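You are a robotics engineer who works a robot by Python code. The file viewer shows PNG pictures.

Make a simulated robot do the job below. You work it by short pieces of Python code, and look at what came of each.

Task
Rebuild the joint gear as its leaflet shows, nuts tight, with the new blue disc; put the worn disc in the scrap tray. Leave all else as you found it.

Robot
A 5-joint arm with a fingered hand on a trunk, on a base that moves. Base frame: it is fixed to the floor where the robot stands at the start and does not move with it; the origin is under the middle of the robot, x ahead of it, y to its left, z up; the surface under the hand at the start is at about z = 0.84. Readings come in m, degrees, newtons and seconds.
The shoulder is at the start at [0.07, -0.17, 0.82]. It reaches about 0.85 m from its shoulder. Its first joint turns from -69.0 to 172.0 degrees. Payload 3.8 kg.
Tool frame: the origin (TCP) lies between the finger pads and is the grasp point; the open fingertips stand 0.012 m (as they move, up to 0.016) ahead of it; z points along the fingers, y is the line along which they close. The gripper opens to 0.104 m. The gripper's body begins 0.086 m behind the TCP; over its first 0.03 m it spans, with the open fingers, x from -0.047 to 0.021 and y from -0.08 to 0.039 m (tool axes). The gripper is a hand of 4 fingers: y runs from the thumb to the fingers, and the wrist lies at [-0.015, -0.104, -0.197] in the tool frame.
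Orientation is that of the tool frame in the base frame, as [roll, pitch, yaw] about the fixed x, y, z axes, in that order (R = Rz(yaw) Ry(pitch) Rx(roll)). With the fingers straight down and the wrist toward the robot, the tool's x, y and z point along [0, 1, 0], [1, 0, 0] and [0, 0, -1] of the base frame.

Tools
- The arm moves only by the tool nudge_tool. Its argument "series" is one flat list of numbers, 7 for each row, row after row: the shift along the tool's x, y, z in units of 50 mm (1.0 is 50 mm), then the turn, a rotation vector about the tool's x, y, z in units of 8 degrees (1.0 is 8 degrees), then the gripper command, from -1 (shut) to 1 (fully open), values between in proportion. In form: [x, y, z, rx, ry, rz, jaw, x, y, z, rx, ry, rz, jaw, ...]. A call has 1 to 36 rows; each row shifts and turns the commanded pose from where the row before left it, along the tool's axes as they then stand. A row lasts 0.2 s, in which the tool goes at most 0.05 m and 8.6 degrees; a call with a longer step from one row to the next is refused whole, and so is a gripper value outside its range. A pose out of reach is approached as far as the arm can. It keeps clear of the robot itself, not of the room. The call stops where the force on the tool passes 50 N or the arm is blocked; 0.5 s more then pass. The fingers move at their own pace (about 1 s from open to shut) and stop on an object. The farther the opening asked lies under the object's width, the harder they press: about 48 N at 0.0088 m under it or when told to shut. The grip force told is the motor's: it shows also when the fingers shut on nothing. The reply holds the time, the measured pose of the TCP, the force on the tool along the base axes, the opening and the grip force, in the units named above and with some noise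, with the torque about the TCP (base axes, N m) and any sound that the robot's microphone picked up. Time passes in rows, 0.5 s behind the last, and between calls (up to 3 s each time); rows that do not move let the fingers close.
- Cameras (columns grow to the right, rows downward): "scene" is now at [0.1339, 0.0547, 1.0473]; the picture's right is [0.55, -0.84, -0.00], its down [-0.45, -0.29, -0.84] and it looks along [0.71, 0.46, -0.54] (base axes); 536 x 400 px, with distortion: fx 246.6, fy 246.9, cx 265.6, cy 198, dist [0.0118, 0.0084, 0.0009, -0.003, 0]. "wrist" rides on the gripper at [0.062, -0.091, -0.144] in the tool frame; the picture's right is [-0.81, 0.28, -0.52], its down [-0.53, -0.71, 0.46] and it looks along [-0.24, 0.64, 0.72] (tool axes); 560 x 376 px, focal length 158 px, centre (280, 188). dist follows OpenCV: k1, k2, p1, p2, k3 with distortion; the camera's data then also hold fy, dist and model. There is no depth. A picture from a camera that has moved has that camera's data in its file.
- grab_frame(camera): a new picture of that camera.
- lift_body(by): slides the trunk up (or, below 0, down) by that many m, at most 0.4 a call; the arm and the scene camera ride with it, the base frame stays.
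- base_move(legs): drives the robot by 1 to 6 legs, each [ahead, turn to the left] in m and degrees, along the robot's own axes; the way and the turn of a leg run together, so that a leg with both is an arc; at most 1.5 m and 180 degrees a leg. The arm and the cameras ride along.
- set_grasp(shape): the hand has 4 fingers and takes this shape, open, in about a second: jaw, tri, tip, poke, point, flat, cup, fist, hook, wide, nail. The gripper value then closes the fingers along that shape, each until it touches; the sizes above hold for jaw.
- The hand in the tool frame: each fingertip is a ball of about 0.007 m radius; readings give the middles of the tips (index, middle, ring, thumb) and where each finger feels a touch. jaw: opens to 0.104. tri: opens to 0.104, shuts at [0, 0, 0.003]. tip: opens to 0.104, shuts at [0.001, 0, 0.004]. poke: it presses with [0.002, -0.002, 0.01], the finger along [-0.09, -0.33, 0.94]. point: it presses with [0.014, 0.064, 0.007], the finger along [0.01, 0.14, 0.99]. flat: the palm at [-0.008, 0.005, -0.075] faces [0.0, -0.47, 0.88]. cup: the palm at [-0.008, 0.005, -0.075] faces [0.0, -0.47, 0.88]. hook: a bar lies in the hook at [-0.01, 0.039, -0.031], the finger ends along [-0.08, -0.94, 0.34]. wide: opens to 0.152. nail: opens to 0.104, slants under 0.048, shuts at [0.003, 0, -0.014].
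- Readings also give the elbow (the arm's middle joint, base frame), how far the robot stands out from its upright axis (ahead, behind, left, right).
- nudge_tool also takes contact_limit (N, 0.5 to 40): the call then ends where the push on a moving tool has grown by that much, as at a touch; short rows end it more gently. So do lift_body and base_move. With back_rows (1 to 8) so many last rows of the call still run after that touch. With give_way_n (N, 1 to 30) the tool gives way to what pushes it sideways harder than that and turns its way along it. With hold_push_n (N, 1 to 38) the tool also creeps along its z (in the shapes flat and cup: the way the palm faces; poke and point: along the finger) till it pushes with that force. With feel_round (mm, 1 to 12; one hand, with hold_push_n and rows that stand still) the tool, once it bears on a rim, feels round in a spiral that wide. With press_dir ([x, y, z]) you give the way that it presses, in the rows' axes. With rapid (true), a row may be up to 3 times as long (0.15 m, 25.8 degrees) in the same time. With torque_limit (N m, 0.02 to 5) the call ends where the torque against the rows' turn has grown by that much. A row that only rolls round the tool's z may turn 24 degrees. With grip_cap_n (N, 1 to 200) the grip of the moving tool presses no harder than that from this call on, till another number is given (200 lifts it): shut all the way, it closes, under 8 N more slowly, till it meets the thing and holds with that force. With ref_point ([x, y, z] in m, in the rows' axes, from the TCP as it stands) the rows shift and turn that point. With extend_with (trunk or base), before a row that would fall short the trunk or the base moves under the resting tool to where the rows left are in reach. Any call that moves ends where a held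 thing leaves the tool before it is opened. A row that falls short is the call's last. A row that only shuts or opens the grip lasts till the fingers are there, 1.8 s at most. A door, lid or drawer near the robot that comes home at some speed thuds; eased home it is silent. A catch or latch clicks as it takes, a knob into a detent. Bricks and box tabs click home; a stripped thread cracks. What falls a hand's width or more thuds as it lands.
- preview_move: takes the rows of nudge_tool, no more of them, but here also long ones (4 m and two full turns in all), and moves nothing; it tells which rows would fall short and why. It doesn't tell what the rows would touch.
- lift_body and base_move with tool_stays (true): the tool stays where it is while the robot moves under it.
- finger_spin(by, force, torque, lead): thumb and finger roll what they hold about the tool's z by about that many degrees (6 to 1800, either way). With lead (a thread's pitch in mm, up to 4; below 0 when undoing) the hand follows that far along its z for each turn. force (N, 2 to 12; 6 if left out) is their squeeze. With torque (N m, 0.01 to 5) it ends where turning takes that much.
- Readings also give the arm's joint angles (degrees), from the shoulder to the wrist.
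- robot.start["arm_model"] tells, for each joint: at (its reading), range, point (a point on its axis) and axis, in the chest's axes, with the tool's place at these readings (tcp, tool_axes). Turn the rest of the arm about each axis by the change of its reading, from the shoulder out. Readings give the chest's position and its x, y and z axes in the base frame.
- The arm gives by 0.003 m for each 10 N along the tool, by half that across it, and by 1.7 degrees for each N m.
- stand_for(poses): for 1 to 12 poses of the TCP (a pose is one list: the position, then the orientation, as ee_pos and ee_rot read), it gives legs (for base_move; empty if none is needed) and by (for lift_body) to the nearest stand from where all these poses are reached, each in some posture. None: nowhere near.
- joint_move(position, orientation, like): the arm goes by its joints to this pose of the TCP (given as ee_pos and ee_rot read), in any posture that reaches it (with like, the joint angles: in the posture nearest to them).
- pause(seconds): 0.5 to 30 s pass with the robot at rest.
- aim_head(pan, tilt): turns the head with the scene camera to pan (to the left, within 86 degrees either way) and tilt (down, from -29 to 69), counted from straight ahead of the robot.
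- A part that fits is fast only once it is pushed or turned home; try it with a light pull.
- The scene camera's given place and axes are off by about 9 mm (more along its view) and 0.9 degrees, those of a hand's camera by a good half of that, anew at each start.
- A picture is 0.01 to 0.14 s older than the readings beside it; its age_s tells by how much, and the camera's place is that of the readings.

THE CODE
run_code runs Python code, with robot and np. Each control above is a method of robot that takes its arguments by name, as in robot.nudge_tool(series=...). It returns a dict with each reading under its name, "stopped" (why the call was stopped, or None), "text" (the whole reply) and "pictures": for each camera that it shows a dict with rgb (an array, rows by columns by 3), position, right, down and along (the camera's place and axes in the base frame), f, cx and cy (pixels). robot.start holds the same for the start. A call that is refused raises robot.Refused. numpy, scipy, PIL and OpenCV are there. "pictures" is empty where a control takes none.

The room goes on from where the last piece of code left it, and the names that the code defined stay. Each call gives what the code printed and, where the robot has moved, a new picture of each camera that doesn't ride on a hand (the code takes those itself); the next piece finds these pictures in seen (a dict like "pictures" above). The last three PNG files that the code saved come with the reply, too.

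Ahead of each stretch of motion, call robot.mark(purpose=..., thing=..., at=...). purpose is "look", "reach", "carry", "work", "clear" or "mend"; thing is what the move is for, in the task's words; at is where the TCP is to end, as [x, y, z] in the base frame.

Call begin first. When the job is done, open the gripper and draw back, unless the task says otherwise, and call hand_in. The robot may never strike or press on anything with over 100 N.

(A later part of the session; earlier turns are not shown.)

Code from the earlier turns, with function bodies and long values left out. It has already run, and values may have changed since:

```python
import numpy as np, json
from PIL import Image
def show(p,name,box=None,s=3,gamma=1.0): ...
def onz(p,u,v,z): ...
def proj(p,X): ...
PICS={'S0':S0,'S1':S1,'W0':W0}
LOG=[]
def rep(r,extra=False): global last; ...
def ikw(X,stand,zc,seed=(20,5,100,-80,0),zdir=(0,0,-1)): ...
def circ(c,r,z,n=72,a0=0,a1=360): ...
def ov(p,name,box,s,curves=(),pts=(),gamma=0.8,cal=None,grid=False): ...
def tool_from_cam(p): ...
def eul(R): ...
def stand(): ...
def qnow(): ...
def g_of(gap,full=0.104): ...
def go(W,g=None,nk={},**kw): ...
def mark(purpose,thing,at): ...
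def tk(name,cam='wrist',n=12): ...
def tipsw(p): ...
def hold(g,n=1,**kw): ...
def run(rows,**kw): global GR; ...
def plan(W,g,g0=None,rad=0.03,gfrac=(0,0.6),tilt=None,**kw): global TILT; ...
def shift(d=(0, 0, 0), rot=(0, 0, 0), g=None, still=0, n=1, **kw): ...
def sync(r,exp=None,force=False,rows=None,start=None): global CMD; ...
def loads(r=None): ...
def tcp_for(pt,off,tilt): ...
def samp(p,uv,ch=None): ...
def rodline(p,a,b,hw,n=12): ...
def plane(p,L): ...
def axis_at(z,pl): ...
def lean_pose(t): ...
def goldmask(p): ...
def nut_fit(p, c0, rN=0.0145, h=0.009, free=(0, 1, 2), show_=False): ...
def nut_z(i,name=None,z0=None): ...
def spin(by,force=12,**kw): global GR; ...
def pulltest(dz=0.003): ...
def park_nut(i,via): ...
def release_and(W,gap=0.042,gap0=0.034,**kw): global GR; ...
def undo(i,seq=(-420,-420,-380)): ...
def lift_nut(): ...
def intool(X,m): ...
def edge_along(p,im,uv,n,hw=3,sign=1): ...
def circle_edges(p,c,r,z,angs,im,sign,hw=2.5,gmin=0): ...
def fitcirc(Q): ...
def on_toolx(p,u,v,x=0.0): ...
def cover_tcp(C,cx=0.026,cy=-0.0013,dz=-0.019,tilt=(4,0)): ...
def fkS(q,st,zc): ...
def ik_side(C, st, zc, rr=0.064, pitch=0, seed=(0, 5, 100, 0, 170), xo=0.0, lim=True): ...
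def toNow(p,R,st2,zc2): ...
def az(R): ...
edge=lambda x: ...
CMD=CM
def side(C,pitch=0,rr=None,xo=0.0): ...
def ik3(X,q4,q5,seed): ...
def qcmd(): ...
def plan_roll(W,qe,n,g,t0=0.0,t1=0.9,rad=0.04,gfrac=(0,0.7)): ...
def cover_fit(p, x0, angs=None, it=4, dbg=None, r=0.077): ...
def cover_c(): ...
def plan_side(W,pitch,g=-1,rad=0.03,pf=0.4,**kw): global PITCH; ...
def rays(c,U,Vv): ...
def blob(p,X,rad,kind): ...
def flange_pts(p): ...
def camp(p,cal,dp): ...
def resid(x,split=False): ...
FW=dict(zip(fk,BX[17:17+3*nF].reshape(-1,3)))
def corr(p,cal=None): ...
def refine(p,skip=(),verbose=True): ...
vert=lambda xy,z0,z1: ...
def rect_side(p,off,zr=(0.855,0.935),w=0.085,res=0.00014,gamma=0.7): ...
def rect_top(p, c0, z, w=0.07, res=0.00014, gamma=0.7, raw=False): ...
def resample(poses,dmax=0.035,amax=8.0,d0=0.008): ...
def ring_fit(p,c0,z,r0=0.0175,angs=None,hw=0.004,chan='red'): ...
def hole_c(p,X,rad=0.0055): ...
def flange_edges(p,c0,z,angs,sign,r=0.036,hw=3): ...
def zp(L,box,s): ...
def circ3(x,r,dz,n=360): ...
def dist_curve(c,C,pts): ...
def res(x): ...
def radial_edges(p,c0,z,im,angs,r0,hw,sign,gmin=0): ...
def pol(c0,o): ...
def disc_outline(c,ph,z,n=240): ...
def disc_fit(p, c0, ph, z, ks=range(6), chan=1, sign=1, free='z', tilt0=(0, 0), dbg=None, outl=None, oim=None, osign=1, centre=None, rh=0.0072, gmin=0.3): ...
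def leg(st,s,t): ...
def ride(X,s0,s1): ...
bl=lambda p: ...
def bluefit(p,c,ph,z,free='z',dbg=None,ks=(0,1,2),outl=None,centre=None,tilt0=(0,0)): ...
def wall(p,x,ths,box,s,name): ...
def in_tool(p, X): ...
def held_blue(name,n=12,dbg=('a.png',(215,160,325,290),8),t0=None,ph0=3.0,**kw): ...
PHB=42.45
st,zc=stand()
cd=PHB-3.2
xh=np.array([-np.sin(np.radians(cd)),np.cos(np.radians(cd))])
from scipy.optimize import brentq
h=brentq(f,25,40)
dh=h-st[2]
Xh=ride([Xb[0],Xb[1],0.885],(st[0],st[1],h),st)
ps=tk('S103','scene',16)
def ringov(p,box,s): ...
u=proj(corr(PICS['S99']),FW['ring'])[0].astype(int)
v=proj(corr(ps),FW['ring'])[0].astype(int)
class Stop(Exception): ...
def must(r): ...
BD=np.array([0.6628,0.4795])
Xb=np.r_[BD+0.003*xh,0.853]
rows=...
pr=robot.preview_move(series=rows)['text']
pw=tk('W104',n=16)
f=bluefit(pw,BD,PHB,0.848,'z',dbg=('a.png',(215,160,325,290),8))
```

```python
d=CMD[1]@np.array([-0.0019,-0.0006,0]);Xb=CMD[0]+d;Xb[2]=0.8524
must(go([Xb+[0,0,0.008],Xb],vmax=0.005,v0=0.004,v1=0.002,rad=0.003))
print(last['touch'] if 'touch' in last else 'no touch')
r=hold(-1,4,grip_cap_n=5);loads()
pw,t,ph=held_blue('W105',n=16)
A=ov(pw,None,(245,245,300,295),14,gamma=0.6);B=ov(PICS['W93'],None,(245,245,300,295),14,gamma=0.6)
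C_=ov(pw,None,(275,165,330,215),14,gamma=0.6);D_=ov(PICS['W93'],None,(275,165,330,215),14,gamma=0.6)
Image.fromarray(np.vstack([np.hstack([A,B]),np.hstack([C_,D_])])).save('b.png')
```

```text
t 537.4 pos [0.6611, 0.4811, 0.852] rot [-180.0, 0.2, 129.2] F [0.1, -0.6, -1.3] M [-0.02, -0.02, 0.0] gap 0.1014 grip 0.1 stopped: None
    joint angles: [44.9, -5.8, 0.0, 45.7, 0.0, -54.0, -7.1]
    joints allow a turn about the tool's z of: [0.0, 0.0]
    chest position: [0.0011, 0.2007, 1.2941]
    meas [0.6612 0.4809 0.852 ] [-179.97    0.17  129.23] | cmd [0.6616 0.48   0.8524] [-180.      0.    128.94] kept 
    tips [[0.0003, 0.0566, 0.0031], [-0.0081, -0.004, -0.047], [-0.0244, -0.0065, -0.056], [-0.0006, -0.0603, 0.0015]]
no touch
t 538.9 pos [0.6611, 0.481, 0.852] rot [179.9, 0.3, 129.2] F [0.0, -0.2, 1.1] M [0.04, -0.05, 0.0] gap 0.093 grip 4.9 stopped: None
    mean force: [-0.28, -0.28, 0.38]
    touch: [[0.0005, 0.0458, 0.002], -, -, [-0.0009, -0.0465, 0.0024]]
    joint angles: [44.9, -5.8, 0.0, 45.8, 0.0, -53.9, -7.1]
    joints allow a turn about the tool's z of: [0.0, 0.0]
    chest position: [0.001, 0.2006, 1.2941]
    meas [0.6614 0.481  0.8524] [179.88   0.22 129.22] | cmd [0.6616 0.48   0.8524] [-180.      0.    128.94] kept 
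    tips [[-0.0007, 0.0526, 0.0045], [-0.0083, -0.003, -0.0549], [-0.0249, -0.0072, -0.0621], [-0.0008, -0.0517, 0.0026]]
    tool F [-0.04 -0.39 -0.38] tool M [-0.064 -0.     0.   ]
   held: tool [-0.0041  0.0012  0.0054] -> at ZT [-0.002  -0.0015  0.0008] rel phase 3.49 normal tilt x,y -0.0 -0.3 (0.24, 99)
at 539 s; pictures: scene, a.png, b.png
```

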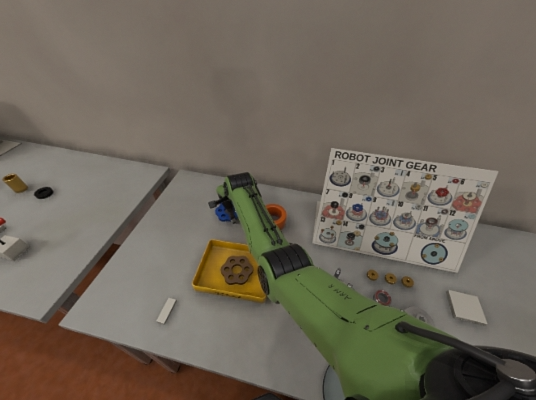

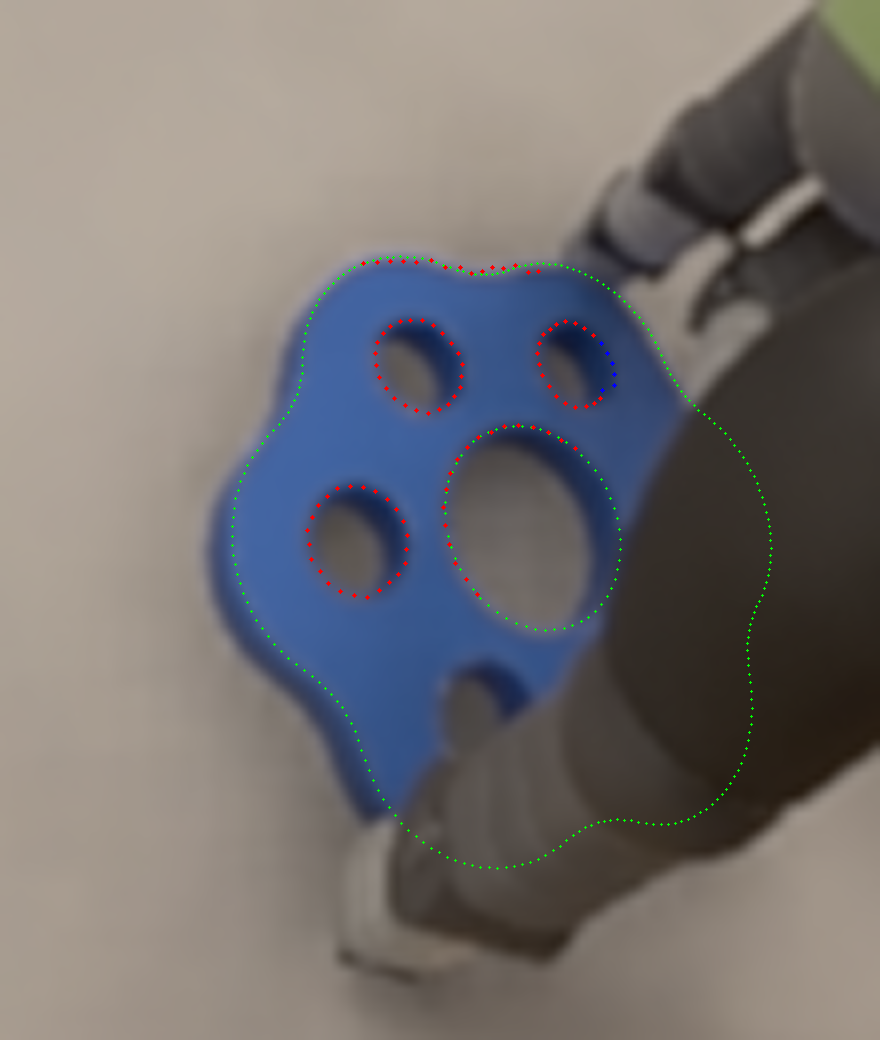

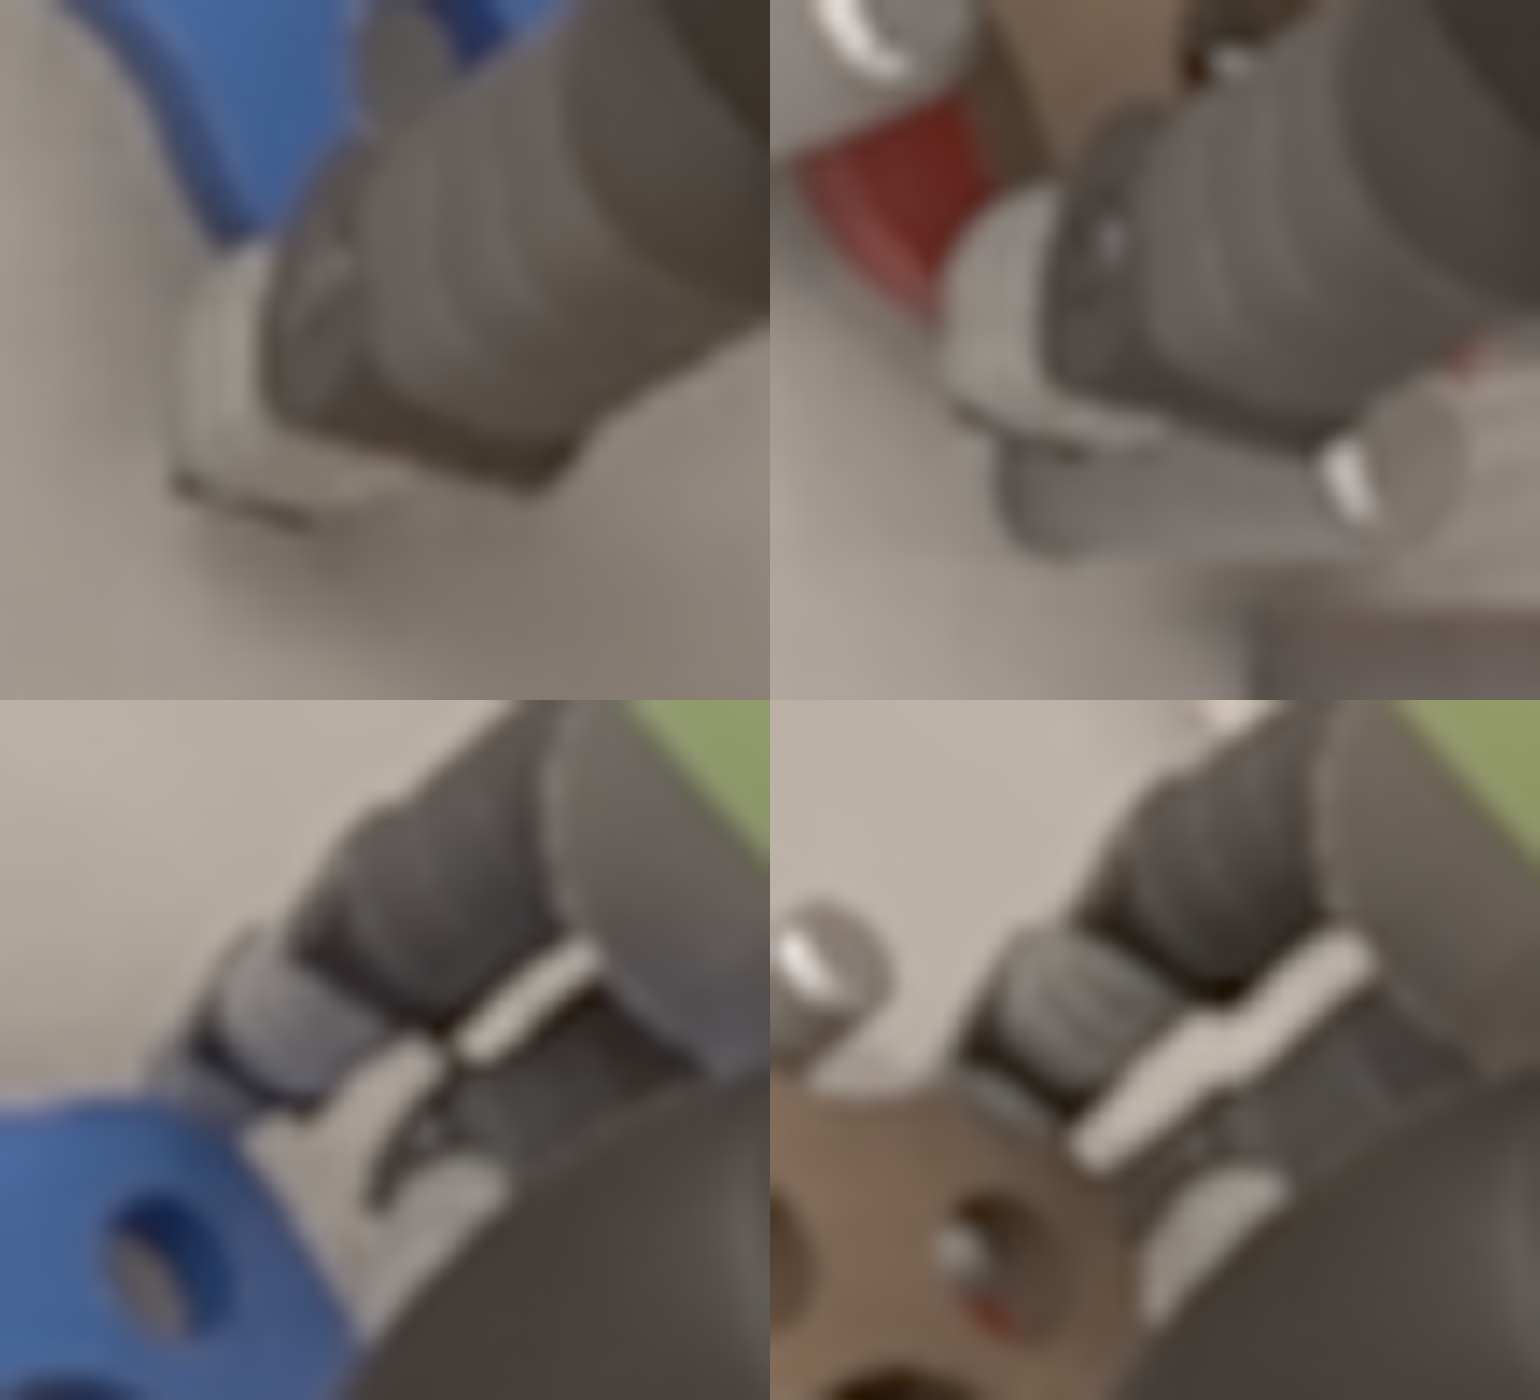

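```python
r=must(shift((0,0,-0.0014),n=2,still=2,grip_cap_n=1.2));loads()
r=hold(-1,4,grip_cap_n=12);loads()
pw,t,ph=held_blue('W106',n=16)
A=ov(pw,None,(245,245,300,295),14,gamma=0.6);B=ov(PICS['W93'],None,(245,245,300,295),14,gamma=0.6)
C_=ov(pw,None,(275,165,330,215),14,gamma=0.6);D_=ov(PICS['W93'],None,(275,165,330,215),14,gamma=0.6)
Image.fromarray(np.vstack([np.hstack([A,B]),np.hstack([C_,D_])])).save('b.png')
```

```text
t 540.2 pos [0.6614, 0.4814, 0.8503] rot [-180.0, 0.2, 129.2] F [0.0, -0.8, 0.0] M [0.06, -0.08, 0.0] gap 0.0907 grip 1.1 stopped: None
    mean force: [-0.25, -0.2, 0.89]
    touch: [[0.0003, 0.0463, 0.0008], -, -, [-0.0012, -0.0456, 0.0024]]
    joint angles: [44.9, -5.8, 0.0, 45.4, 0.0, -53.7, -7.1]
    joints allow a turn about the tool's z of: [0.0, 0.0]
    chest position: [0.001, 0.2006, 1.2941]
    meas [0.6613 0.4811 0.8509] [179.99   0.17 129.25] | cmd [0.6616 0.48   0.851 ] [-180.      0.    128.94] kept 
    tips [[0.0004, 0.0533, 0.0039], [-0.0085, -0.0038, -0.051], [-0.0248, -0.0059, -0.0576], [0.0009, -0.0526, 0.0024]]
    tool F [ 0.   -0.32 -0.89] tool M [-0.1   -0.004  0.   ]
t 541.2 pos [0.6622, 0.4808, 0.8521] rot [179.6, 0.2, 129.2] F [0.0, -0.6, 2.9] M [0.09, -0.16, 0.02] gap 0.0925 grip 11.6 stopped: None
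    mean force: [0.32, 0.1, 1.9]
    touch: [[0.0005, 0.0429, 0.0031], -, -, [0.0, -0.0487, 0.0023]]
    joint angles: [44.9, -5.8, 0.0, 45.5, 0.0, -53.4, -7.1]
    joints allow a turn about the tool's z of: [0.0, 0.0]
    chest position: [-0.0004, 0.2003, 1.2925]
    meas [0.662  0.4809 0.8514] [179.64   0.19 129.19] | cmd [0.6616 0.48   0.851 ] [-180.      0.    128.94] kept 
    tips [[-0.001, 0.0481, 0.0052], [-0.0088, -0.0032, -0.0572], [-0.0255, -0.0058, -0.0645], [0.0004, -0.054, 0.0033]]
    tool F [-0.12  0.31 -1.9 ] tool M [-0.181 -0.031 -0.02 ]
   held: tool [-0.0045 -0.0022  0.0043] -> at ZT [-0.0029 -0.0042  0.0008] rel phase 3.64 normal tilt x,y -0.9 0.3 (0.23, 99)
at 541 s; pictures: scene, a.png, b.png
```

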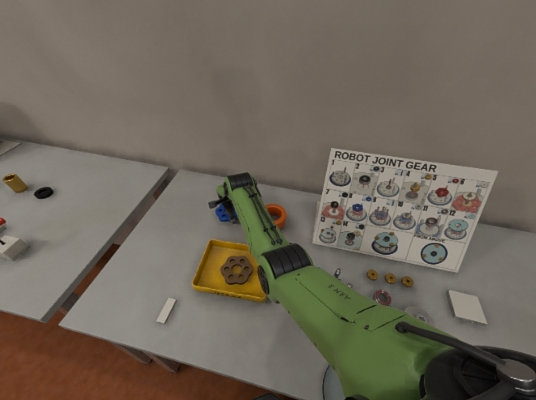

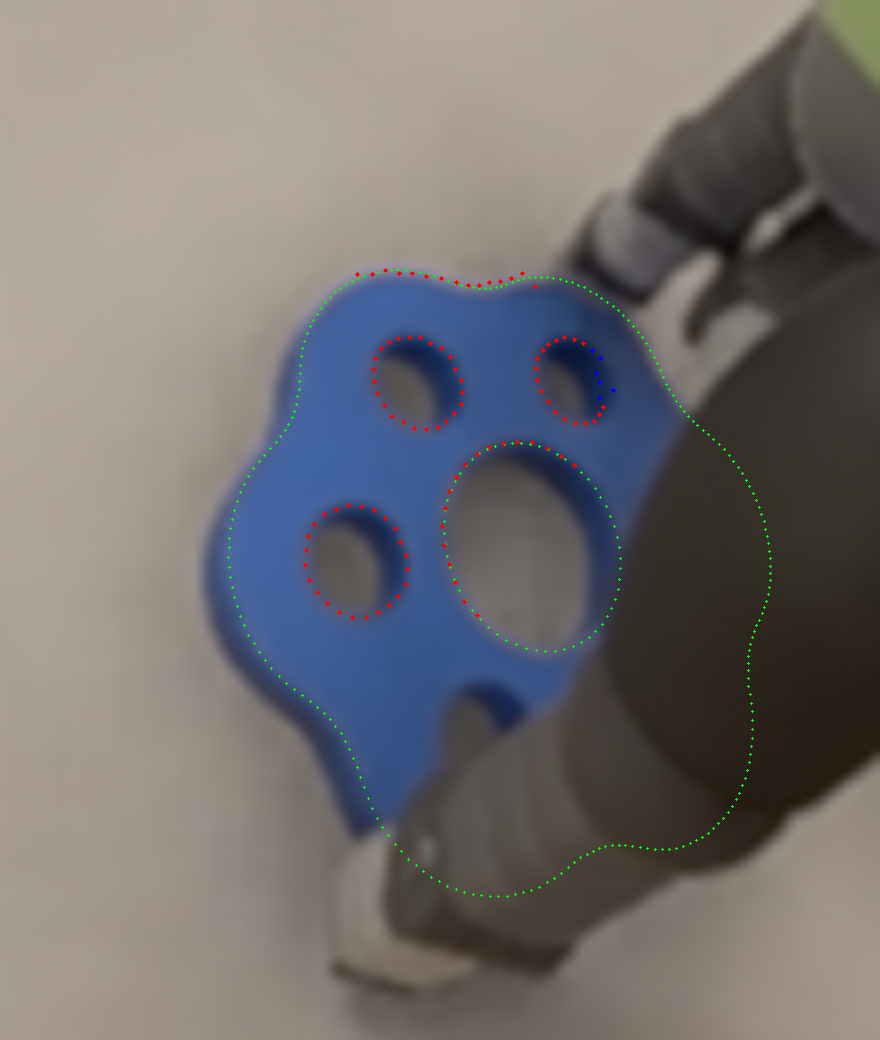

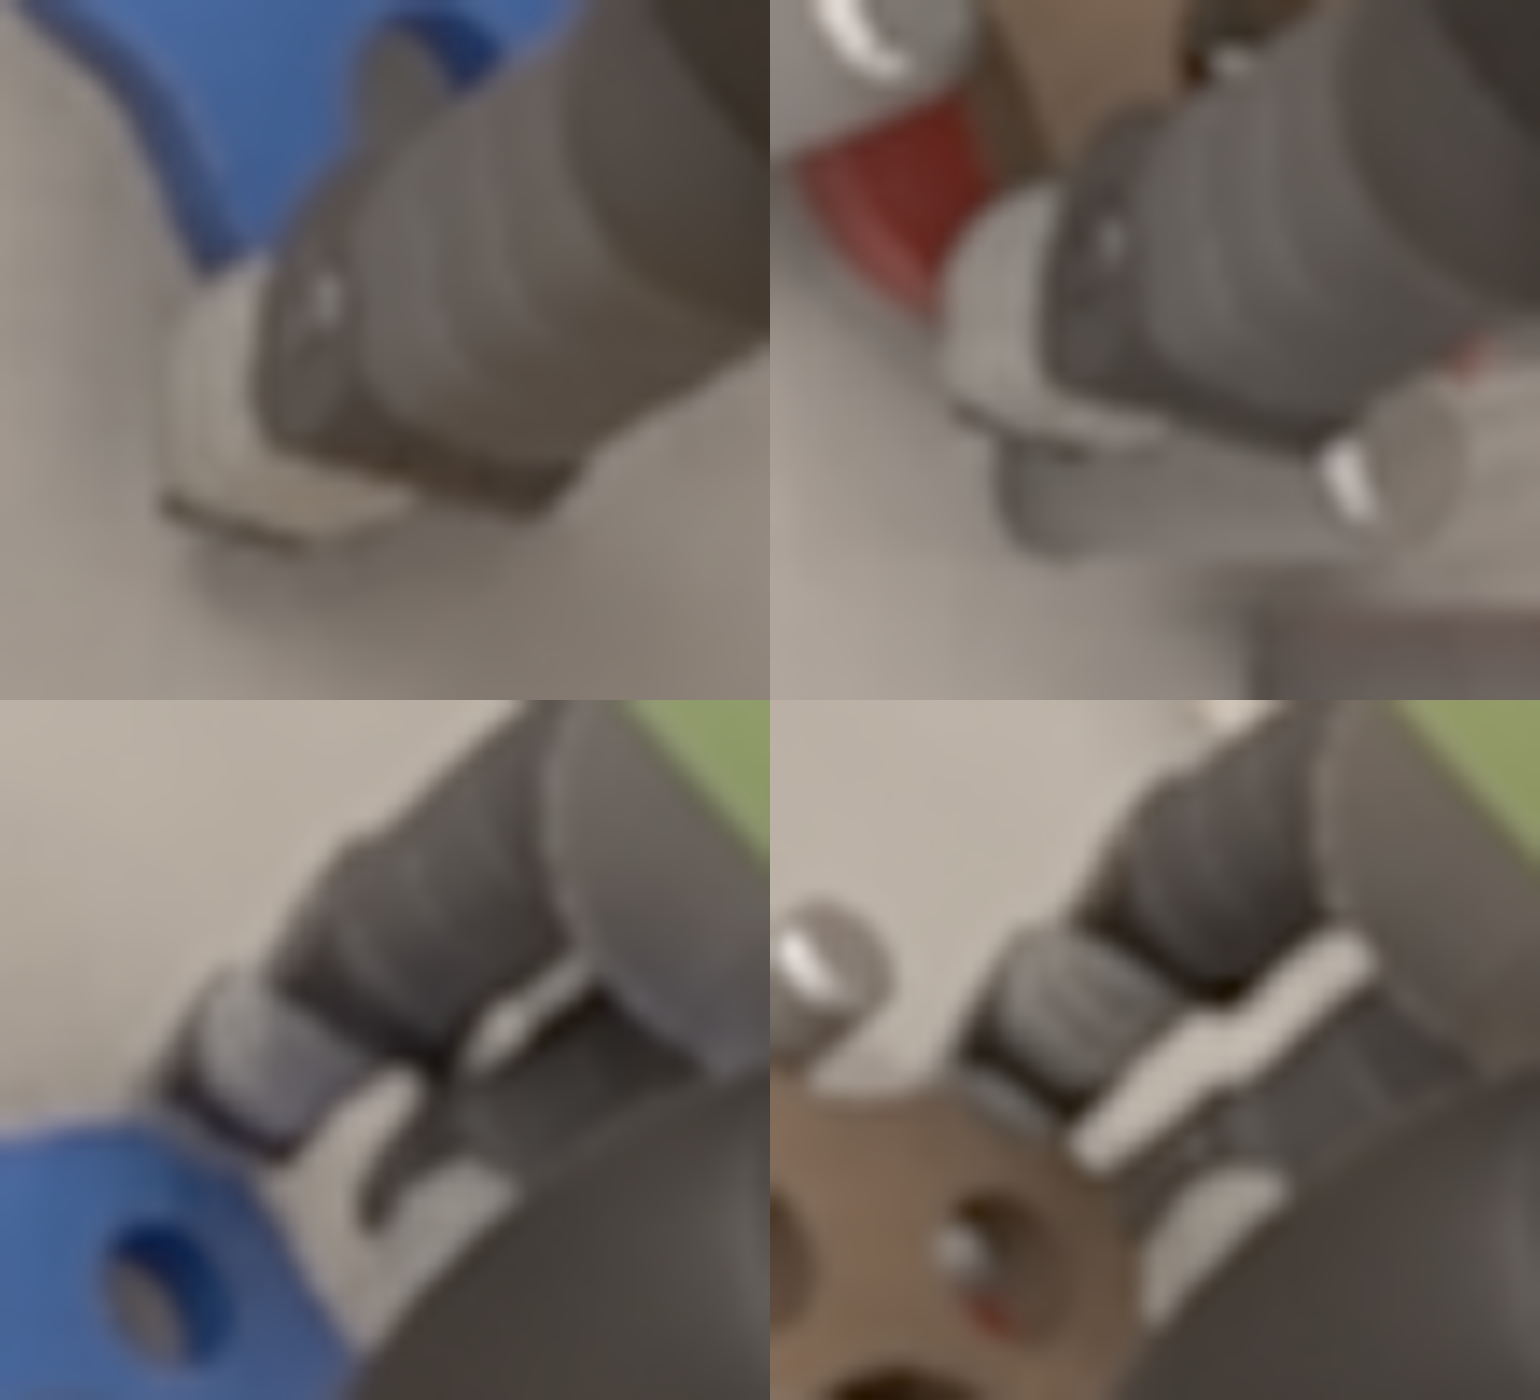

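```python
mark('carry','blue disc (to the gear)',[0.401,0.121,0.96])
r=shift((0,0,0.005),n=5,still=2);loads()
pw,t,ph=held_blue('W107',n=16,t0=np.array([-0.0045,-0.002,0.004]))
```

```text
t 542.7 pos [0.6616, 0.4801, 0.8557] rot [180.0, 0.2, 129.3] F [-0.8, 1.5, 0.4] M [0.05, -0.06, 0.01] gap 0.0924 grip 12.0 stopped: None
    mean force: [-0.27, 0.48, -0.26]
    touch: [[-0.0002, 0.0436, 0.0047], -, -, [-0.0001, -0.0477, 0.002]]
    joint angles: [44.9, -5.8, 0.0, 46.3, 0.0, -54.4, -7.1]
    joints allow a turn about the tool's z of: [0.0, 0.0]
    chest position: [0.0, 0.2005, 1.2925]
    meas [0.6614 0.4808 0.8546] [179.92   0.16 129.27] | cmd [0.6616 0.48   0.856 ] [-180.      0.    128.94] kept 
    tips [[-0.001, 0.0481, 0.0052], [-0.0091, -0.0021, -0.0585], [-0.0248, -0.0044, -0.066], [0.0, -0.053, 0.0026]]
    tool F [0.54 0.09 0.26] tool M [-0.078  0.001 -0.01 ]
   held: tool [-0.0048 -0.0018  0.0051] -> at ZT [-0.0028 -0.0043  0.0008] rel phase 2.85 normal tilt x,y -1.2 2.1 (0.16, 98)
at 543 s; pictures: scene, a.png
```

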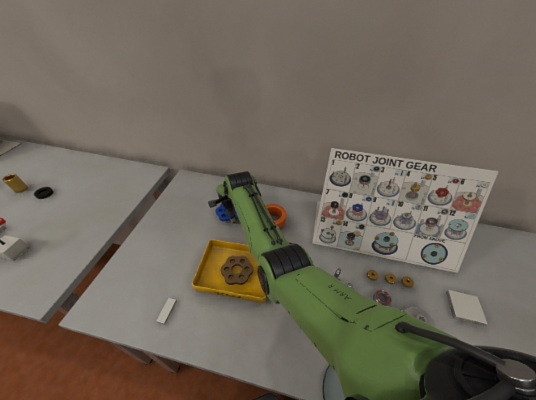

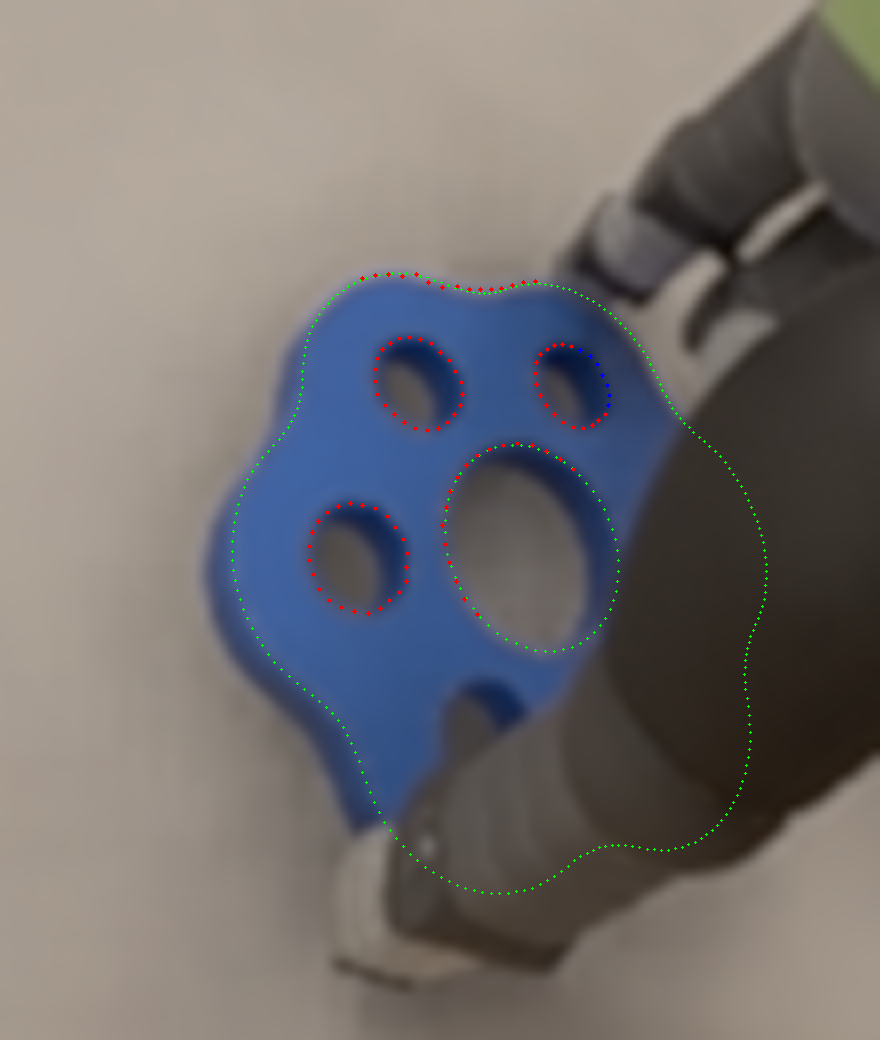

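```python
r=shift((0,0,0.006),n=4,still=2);loads()
pw,t,ph=held_blue('W108',n=16,t0=np.array([-0.0048,-0.0018,0.005]))
```

```text
t 544.6 pos [0.6616, 0.4801, 0.8609] rot [-179.9, 0.2, 129.2] F [0.5, -0.4, -0.4] M [0.02, 0.01, -0.03] gap 0.0116 grip 11.7 stopped: stopped in row 6: the held thing left the tool; the commanded pose is now the measured one
    mean force: [0.6, 0.3, 1.92]
    joint angles: [44.6, -5.8, 0.0, 48.0, 0.0, -56.0, -7.1]
    joints allow a turn about the tool's z of: [0.0, 0.0]
    chest position: [0.0004, 0.2005, 1.2936]
    stopped in row 6: the held thing left the tool; the commanded pose is now the measured one
    meas [0.6615 0.4796 0.8605] [-179.95    0.15  129.22] | cmd [0.6613 0.4798 0.8614] [179.87   0.09 129.29] read 
    tips [[0.0022, 0.006, 0.0008], [-0.0087, -0.0019, -0.0574], [-0.0252, -0.005, -0.0653], [0.0012, -0.0044, 0.0002]]
    tool F [-0.15  0.66 -1.92] tool M [-0.005  0.022  0.03 ]
   held: tool [-0.0036 -0.0044  0.008 ] -> at ZT [-0.0004 -0.0083  0.0008] rel phase 2.89 normal tilt x,y 23.4 -16.2 (0.79, 80)
at 545 s; pictures: scene, a.png
```

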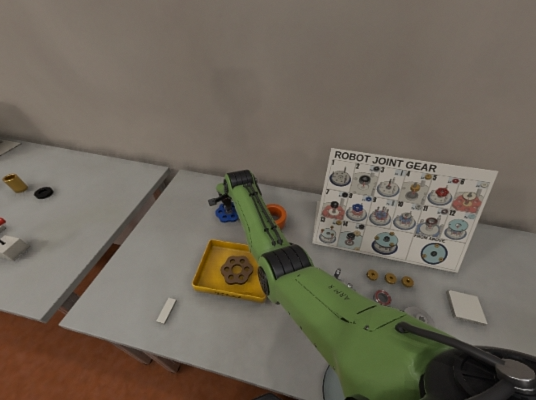

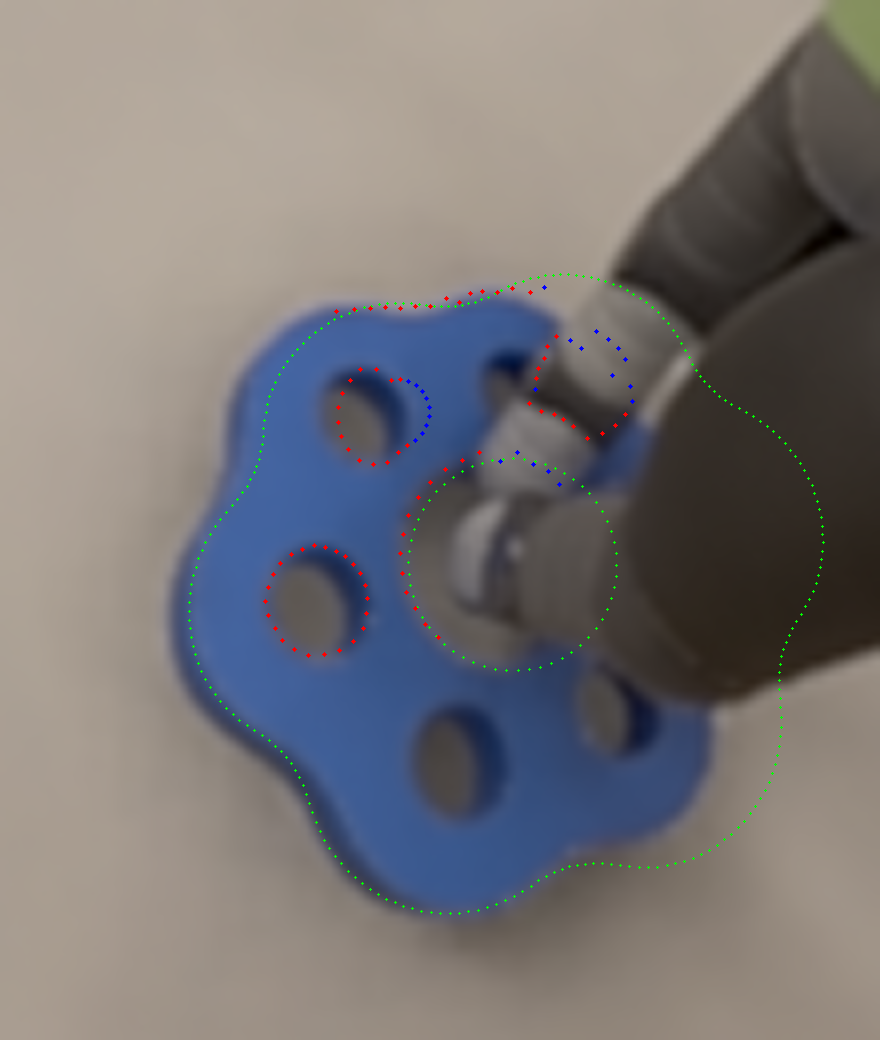

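```python
p=PICS['W108'];c=corr(p);x0=onz(c,215+485/8,160+565/8,0.848)
f=bluefit(p,x0,40,0.8475,'',ks=(1,2,3),outl=np.arange(60,100,3),centre=np.arange(110,190,10));print(f)
T=[]
for n in ('W61','W104','W72','W83'):
    T.append(ov(PICS[n],None,(275,150,335,215),11,[],tipsw(PICS[n])[:2],gamma=0.6))
Image.fromarray(np.vstack([np.hstack(T[:2]),np.hstack(T[2:])])).save('a.png')
for i,l in enumerate(LOG):
    if 'touch' in l and l['shape'] in('tri','tip') and i<len(LOG)-45 and i%3==0: print(l['clock'],l['shape'],l['finger_gap'],l['grasp_force'],l['fingertips'][0],l['fingertips'][3],l['touch'],l.get('mean force'))
```

```text
(array([ 0.661 ,  0.4745,  0.8479, 49.0795, -0.0002, -0.001 ]), 0.23, 94)
24.5 tri 0.0247 20.0 [0.0095, 0.0202, 0.0035] [-0.0001, -0.0211, 0.0024] [[0.008, 0.0167, 0.0036], [-0.0047, 0.0171, 0.0103], None, [0.001, -0.017, 0.0006]] None
29.5 tri 0.0239 19.9 [0.0087, 0.0196, 0.0042] [0.0005, -0.0208, 0.0037] [[0.008, 0.0159, 0.0039], [-0.0063, 0.0154, 0.0098], None, [0.0005, -0.0166, 0.0008]] [2.47, -0.36, 2.77]
34.1 tri 0.0443 0.0 [0.009, 0.0291, 0.0041] [-0.0017, -0.0303, 0.003] [None, None, None, [0.0025, -0.0328, 0.0123]] None
39.4 tri 0.0282 3.9 [0.0084, 0.0188, 0.0041] [0.0006, -0.0233, 0.0033] [[0.0088, 0.0159, 0.0047], [-0.0051, 0.0166, 0.0105], None, [0.0007, -0.0171, 0.0022]] [-0.14, 0.23, -0.74]
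46.5 tri 0.0282 3.5 [0.0084, 0.0188, 0.0041] [0.0006, -0.0233, 0.0033] [[0.0076, 0.0156, 0.005], [-0.0049, 0.0169, 0.0108], None, [0.0006, -0.0172, 0.0009]] [-0.07, 0.34, -1.86]
50.5 tri 0.0264 8.3 [0.0092, 0.0186, 0.0041] [-0.0008, -0.0222, 0.0023] [[0.0076, 0.0142, 0.0042], [-0.0052, 0.0163, 0.0101], None, [0.0002, -0.0167, 0.002]] None
60.5 tri 0.0047 7.8 [0.0086, 0.0056, 0.0031] [-0.0007, -0.0063, 0.0012] [[0.005, 0.0063, 0.009], [-0.0058, 0.0032, 0.0098], None, [-0.0001, -0.0063, 0.0085]] [-0.53, -1.53, 20.97]
69.5 tri 0.0262 8.1 [0.0089, 0.0221, 0.0043] [-0.0004, -0.021, 0.0029] [[0.0077, 0.0178, 0.0027], [-0.0062, 0.0162, 0.007], None, [0.0011, -0.0159, 0.0009]] [0.12, 0.0, -0.83]
73.6 tri 0.0255 8.3 [0.0077, 0.0201, 0.0037] [0.0001, -0.022, 0.0031] [[0.0077, 0.0161, 0.0019], [-0.0065, 0.0146, 0.0028], None, [0.0009, -0.0177, 0.0021]] None
78.4 tri 0.0253 7.9 [0.0083, 0.0217, 0.0041] [-0.0006, -0.0211, 0.0029] [[0.0082, 0.0178, 0.0025], [-0.0062, 0.0165, 0.0041], None, [0.0009, -0.0163, 0.002]] None
83.4 tri 0.0227 25.0 [0.0086, 0.0188, 0.0032] [-0.0012, -0.0225, 0.0034] [[0.0081, 0.0159, 0.0024], [-0.0035, 0.0149, 0.0087], None, [0.0003, -0.0184, 0.0013]] [-5.62, -4.42, -1.53]
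87.6 tri 0.0202 24.9 [0.0089, 0.0182, 0.0044] [-0.0008, -0.0218, 0.0029] [[0.0077, 0.0151, 0.0025], [-0.005, 0.0142, 0.0093], None, [0.0008, -0.0177, 0.0016]] [-7.21, -4.28, -8.12]
92.5 tri 0.0229 13.9 [0.0092, 0.0199, 0.004] [0.0001, -0.0197, 0.003] [[0.0096, 0.0174, 0.0022], [-0.0055, 0.0151, 0.0065], None, [0.0012, -0.0159, 0.002]] [0.92, -0.45, -1.17]
101.4 tri 0.0228 14.2 [0.0093, 0.0206, 0.004] [-0.001, -0.0203, 0.0035] [[0.0082, 0.0184, 0.0023], [-0.0058, 0.0156, 0.0046], None, [-0.0007, -0.016, 0.0029]] None
107.3 tri 0.0226 13.6 [0.0081, 0.0221, 0.0036] [0.0008, -0.0192, 0.0029] [[0.0084, 0.0197, 0.0015], [-0.0049, 0.0159, 0.0053], None, [0.0012, -0.0141, 0.0021]] None
208.6 tip 0.0261 10.1 [0.0012, 0.0199, 0.0044] [0.0007, -0.0186, 0.0024] [[0.0001, 0.0148, 0.0043], None, None, [0.0021, -0.0153, 0.0028]] None
291.1 tip 0.0252 10.3 [0.0006, 0.0208, 0.0039] [0.0001, -0.0188, 0.0031] [[0.0013, 0.0155, 0.0039], None, None, [-0.0004, -0.0126, 0.0028]] [0.05, -0.05, 0.01]
296.4 tip 0.0255 9.9 [0.0006, 0.0208, 0.0039] [0.0001, -0.0188, 0.0031] [[0.0014, 0.0159, 0.0046], None, None, [0.0004, -0.0132, 0.0028]] None
380.8 tip 0.0238 4.3 [-0.0004, 0.0193, 0.0039] [-0.0006, -0.0194, 0.0028] [[0.0016, 0.0148, 0.0041], None, None, [0.0022, -0.0126, 0.0022]] None
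420.1 tri 0.0 40.2 [0.0081, 0.0077, 0.0037] [-0.0001, -0.0079, 0.0024] [[0.0094, 0.0026, 0.0035], [-0.0085, 0.0033, 0.0038], None, [0.0008, -0.0031, 0.0018]] [0.91, 0.1, -1.44]
427.0 tri 0.0 40.1 [0.0081, 0.0077, 0.0037] [0.0004, -0.0083, 0.0024] [[0.0084, 0.0028, 0.0044], [-0.0092, 0.0026, 0.0043], None, [0.0002, -0.0023, 0.002]] [-0.13, -0.05, -1.37]
at 545 s; pictures: a.png
```

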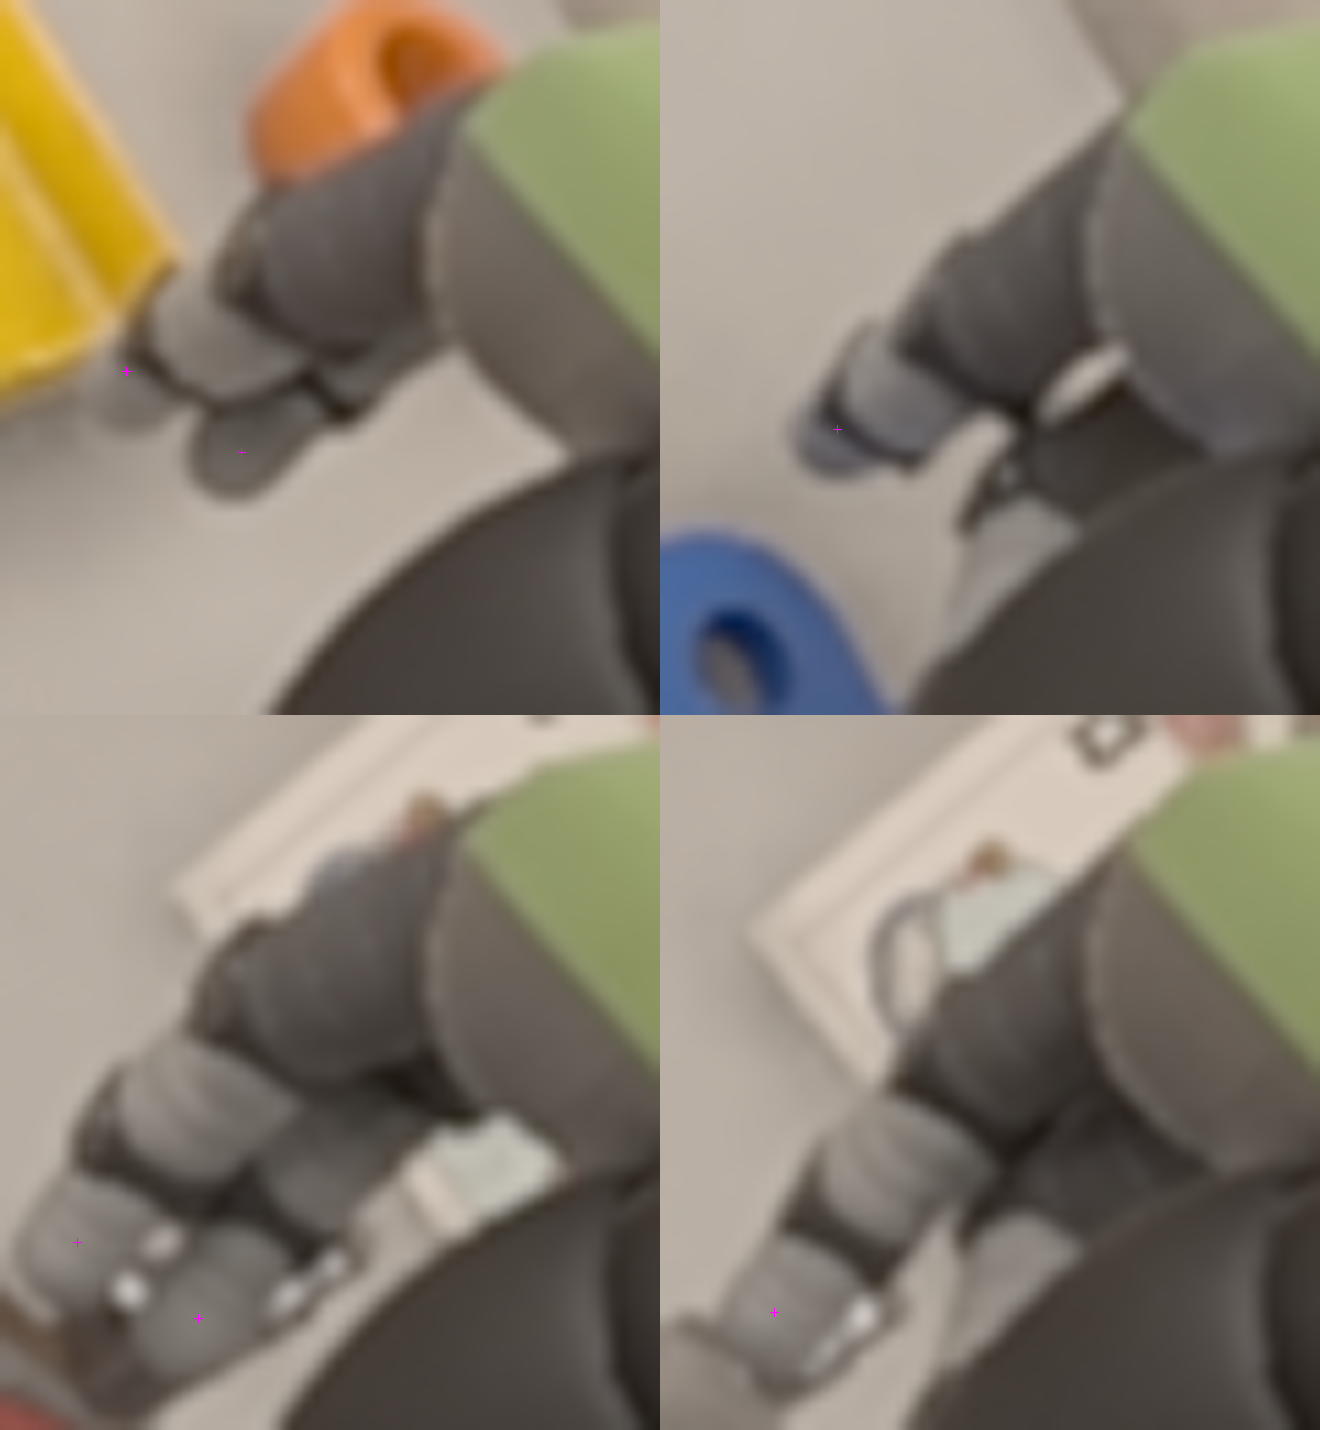

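```python
BD=np.array([0.661,0.4745]);PHB=49.1
mark('mend','blue disc (slid out of the pinch): nail grip',[0.684,0.495,0.853])
r=go([CMD[0]+[0.003,0.002,0.022]],g=-1,vmax=0.008,v0=0.004)
if r['stopped']: r=must(go([CMD[0]+[0.003,0.002,0.02]],g=-1,vmax=0.008,v0=0.004))
r=rep(robot.set_grasp(shape='nail'),True);GR=1.0
pw=tk('W109',n=12);ov(pw,'a.png',(215,140,345,300),7,[],tipsw(pw),gamma=0.7)
```

```text
t 546.2 pos [0.6645, 0.4806, 0.8831] rot [-179.9, 0.2, 129.3] F [0.4, -0.2, 0.4] M [-0.03, 0.0, 0.0] gap 0.0 grip 12.1 stopped: None
    joint angles: [45.2, -5.9, 0.0, 51.3, 0.0, -59.9, -7.0]
    joints allow a turn about the tool's z of: [0.0, 0.0]
    chest position: [0.0003, 0.2004, 1.2936]
    meas [0.664  0.4813 0.8827] [-179.97    0.1   129.26] | cmd [0.6643 0.4818 0.8834] [180.     0.   129.16] kept 
    tips [[0.0015, 0.0056, 0.0038], [-0.0081, -0.0027, -0.0558], [-0.0252, -0.0066, -0.063], [-0.0004, -0.0039, 0.0019]]
t 547.1 pos [0.6646, 0.4806, 0.883] rot [-179.9, 0.2, 129.3] F [1.2, 0.0, -0.8] M [0.03, 0.0, 0.0] gap 0.0952 grip 0.0 stopped: None
    clock: 547.1
    ee_pos: [0.6646, 0.4806, 0.883]
    ee_rot: [-179.9, 0.2, 129.3]
    wrist_force: [1.2, 0.0, -0.8]
    moment: [0.03, 0.0, 0.0]
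    finger_gap: 0.0952
    grasp_force: 0.0
    shape: nail
    fingertips: [[0.0, 0.0554, 0.0039], [-0.0084, -0.0041, -0.0477], [-0.0251, -0.0066, -0.0564], [0.0001, -0.0562, 0.0018]]
    joint angles: [45.3, -5.9, 0.0, 51.2, 0.0, -59.8, -7.0]
    elbow: [0.3572, 0.2446, 1.0779]
    trunk travel left (down, up): [-0.746, 0.194]
    robot x, y, heading: [-0.0005, 0.2046, 29.3]
    stands out: [0.779, 0.272, 0.309, 0.309]
    chest position: [0.0003, 0.2004, 1.2936]
    chest axes: [[0.8706, 0.492, -0.0001], [-0.492, 0.8706, 0.0001], [0.0001, -0.0001, 1.0]]
    head pan, tilt: [-18.0, 45.1]
at 549 s; pictures: scene, a.png
```

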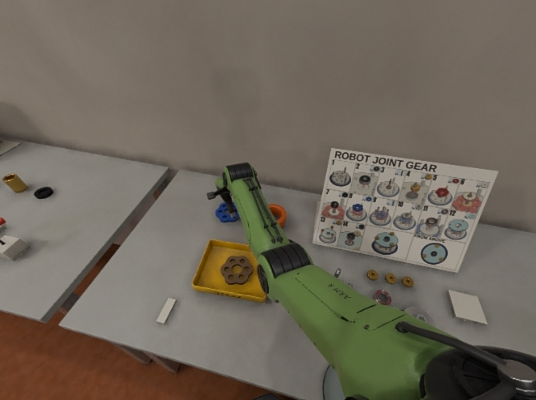

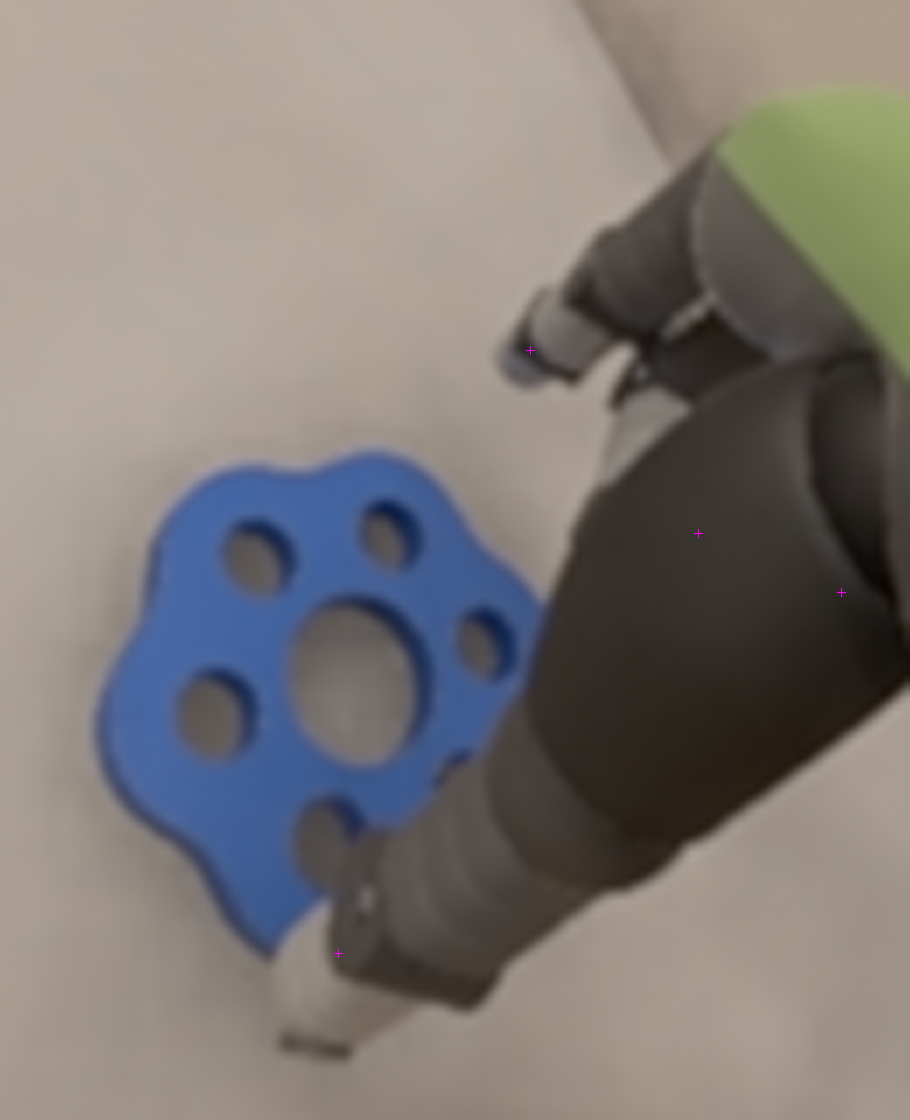

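```python
f=bluefit(pw,BD,PHB,0.848,'',ks=(0,1,2));print(f);BD=f[0][:2]+[-0.0006,-0.0003];PHB=f[0][3]
R=CMD[1];Xn=np.r_[BD,0.868]-0.0305*R[:,1]-0.003*R[:,0];print(Xn)
must(go([Xn+[0,0,0.012],Xn],g=g_of(0.042),gfrac=(0,0.6),vmax=0.008,v0=0.005,v1=0.004,rad=0.01))
pw=tk('W110',n=16);ps=tk('S110','scene',12)
ov(pw,'a.png',(225,140,355,280),8,[],tipsw(pw),gamma=0.6)
show(ps,'b.png',(195,170,265,230),14,0.7)
```

```text
(array([ 0.661 ,  0.476 ,  0.8472, 48.8592, -0.0012,  0.0016]), 0.17, 105)
[0.6386 0.4541 0.868 ]
t 552.5 pos [0.6379, 0.4526, 0.8685] rot [-179.6, -0.1, 128.2] F [-0.6, -0.2, 0.1] M [0.01, 0.03, -0.01] gap 0.0424 grip 0.2 stopped: None
    joint angles: [36.8, -5.3, 0.0, 64.0, 0.0, -64.5, -6.9]
    joints allow a turn about the tool's z of: [0.0, 0.0]
    chest position: [0.0004, 0.2005, 1.2936]
    meas [0.638  0.453  0.8677] [-179.63   -0.12  128.2 ] | cmd [0.6386 0.4541 0.868 ] [-180.      0.    128.34] kept 
    tips [[0.001, 0.0276, -0.0137], [-0.0091, -0.0037, -0.0466], [-0.0248, -0.0075, -0.0554], [0.0015, -0.0292, -0.0149]]
at 553 s; pictures: scene, a.png, b.png
```

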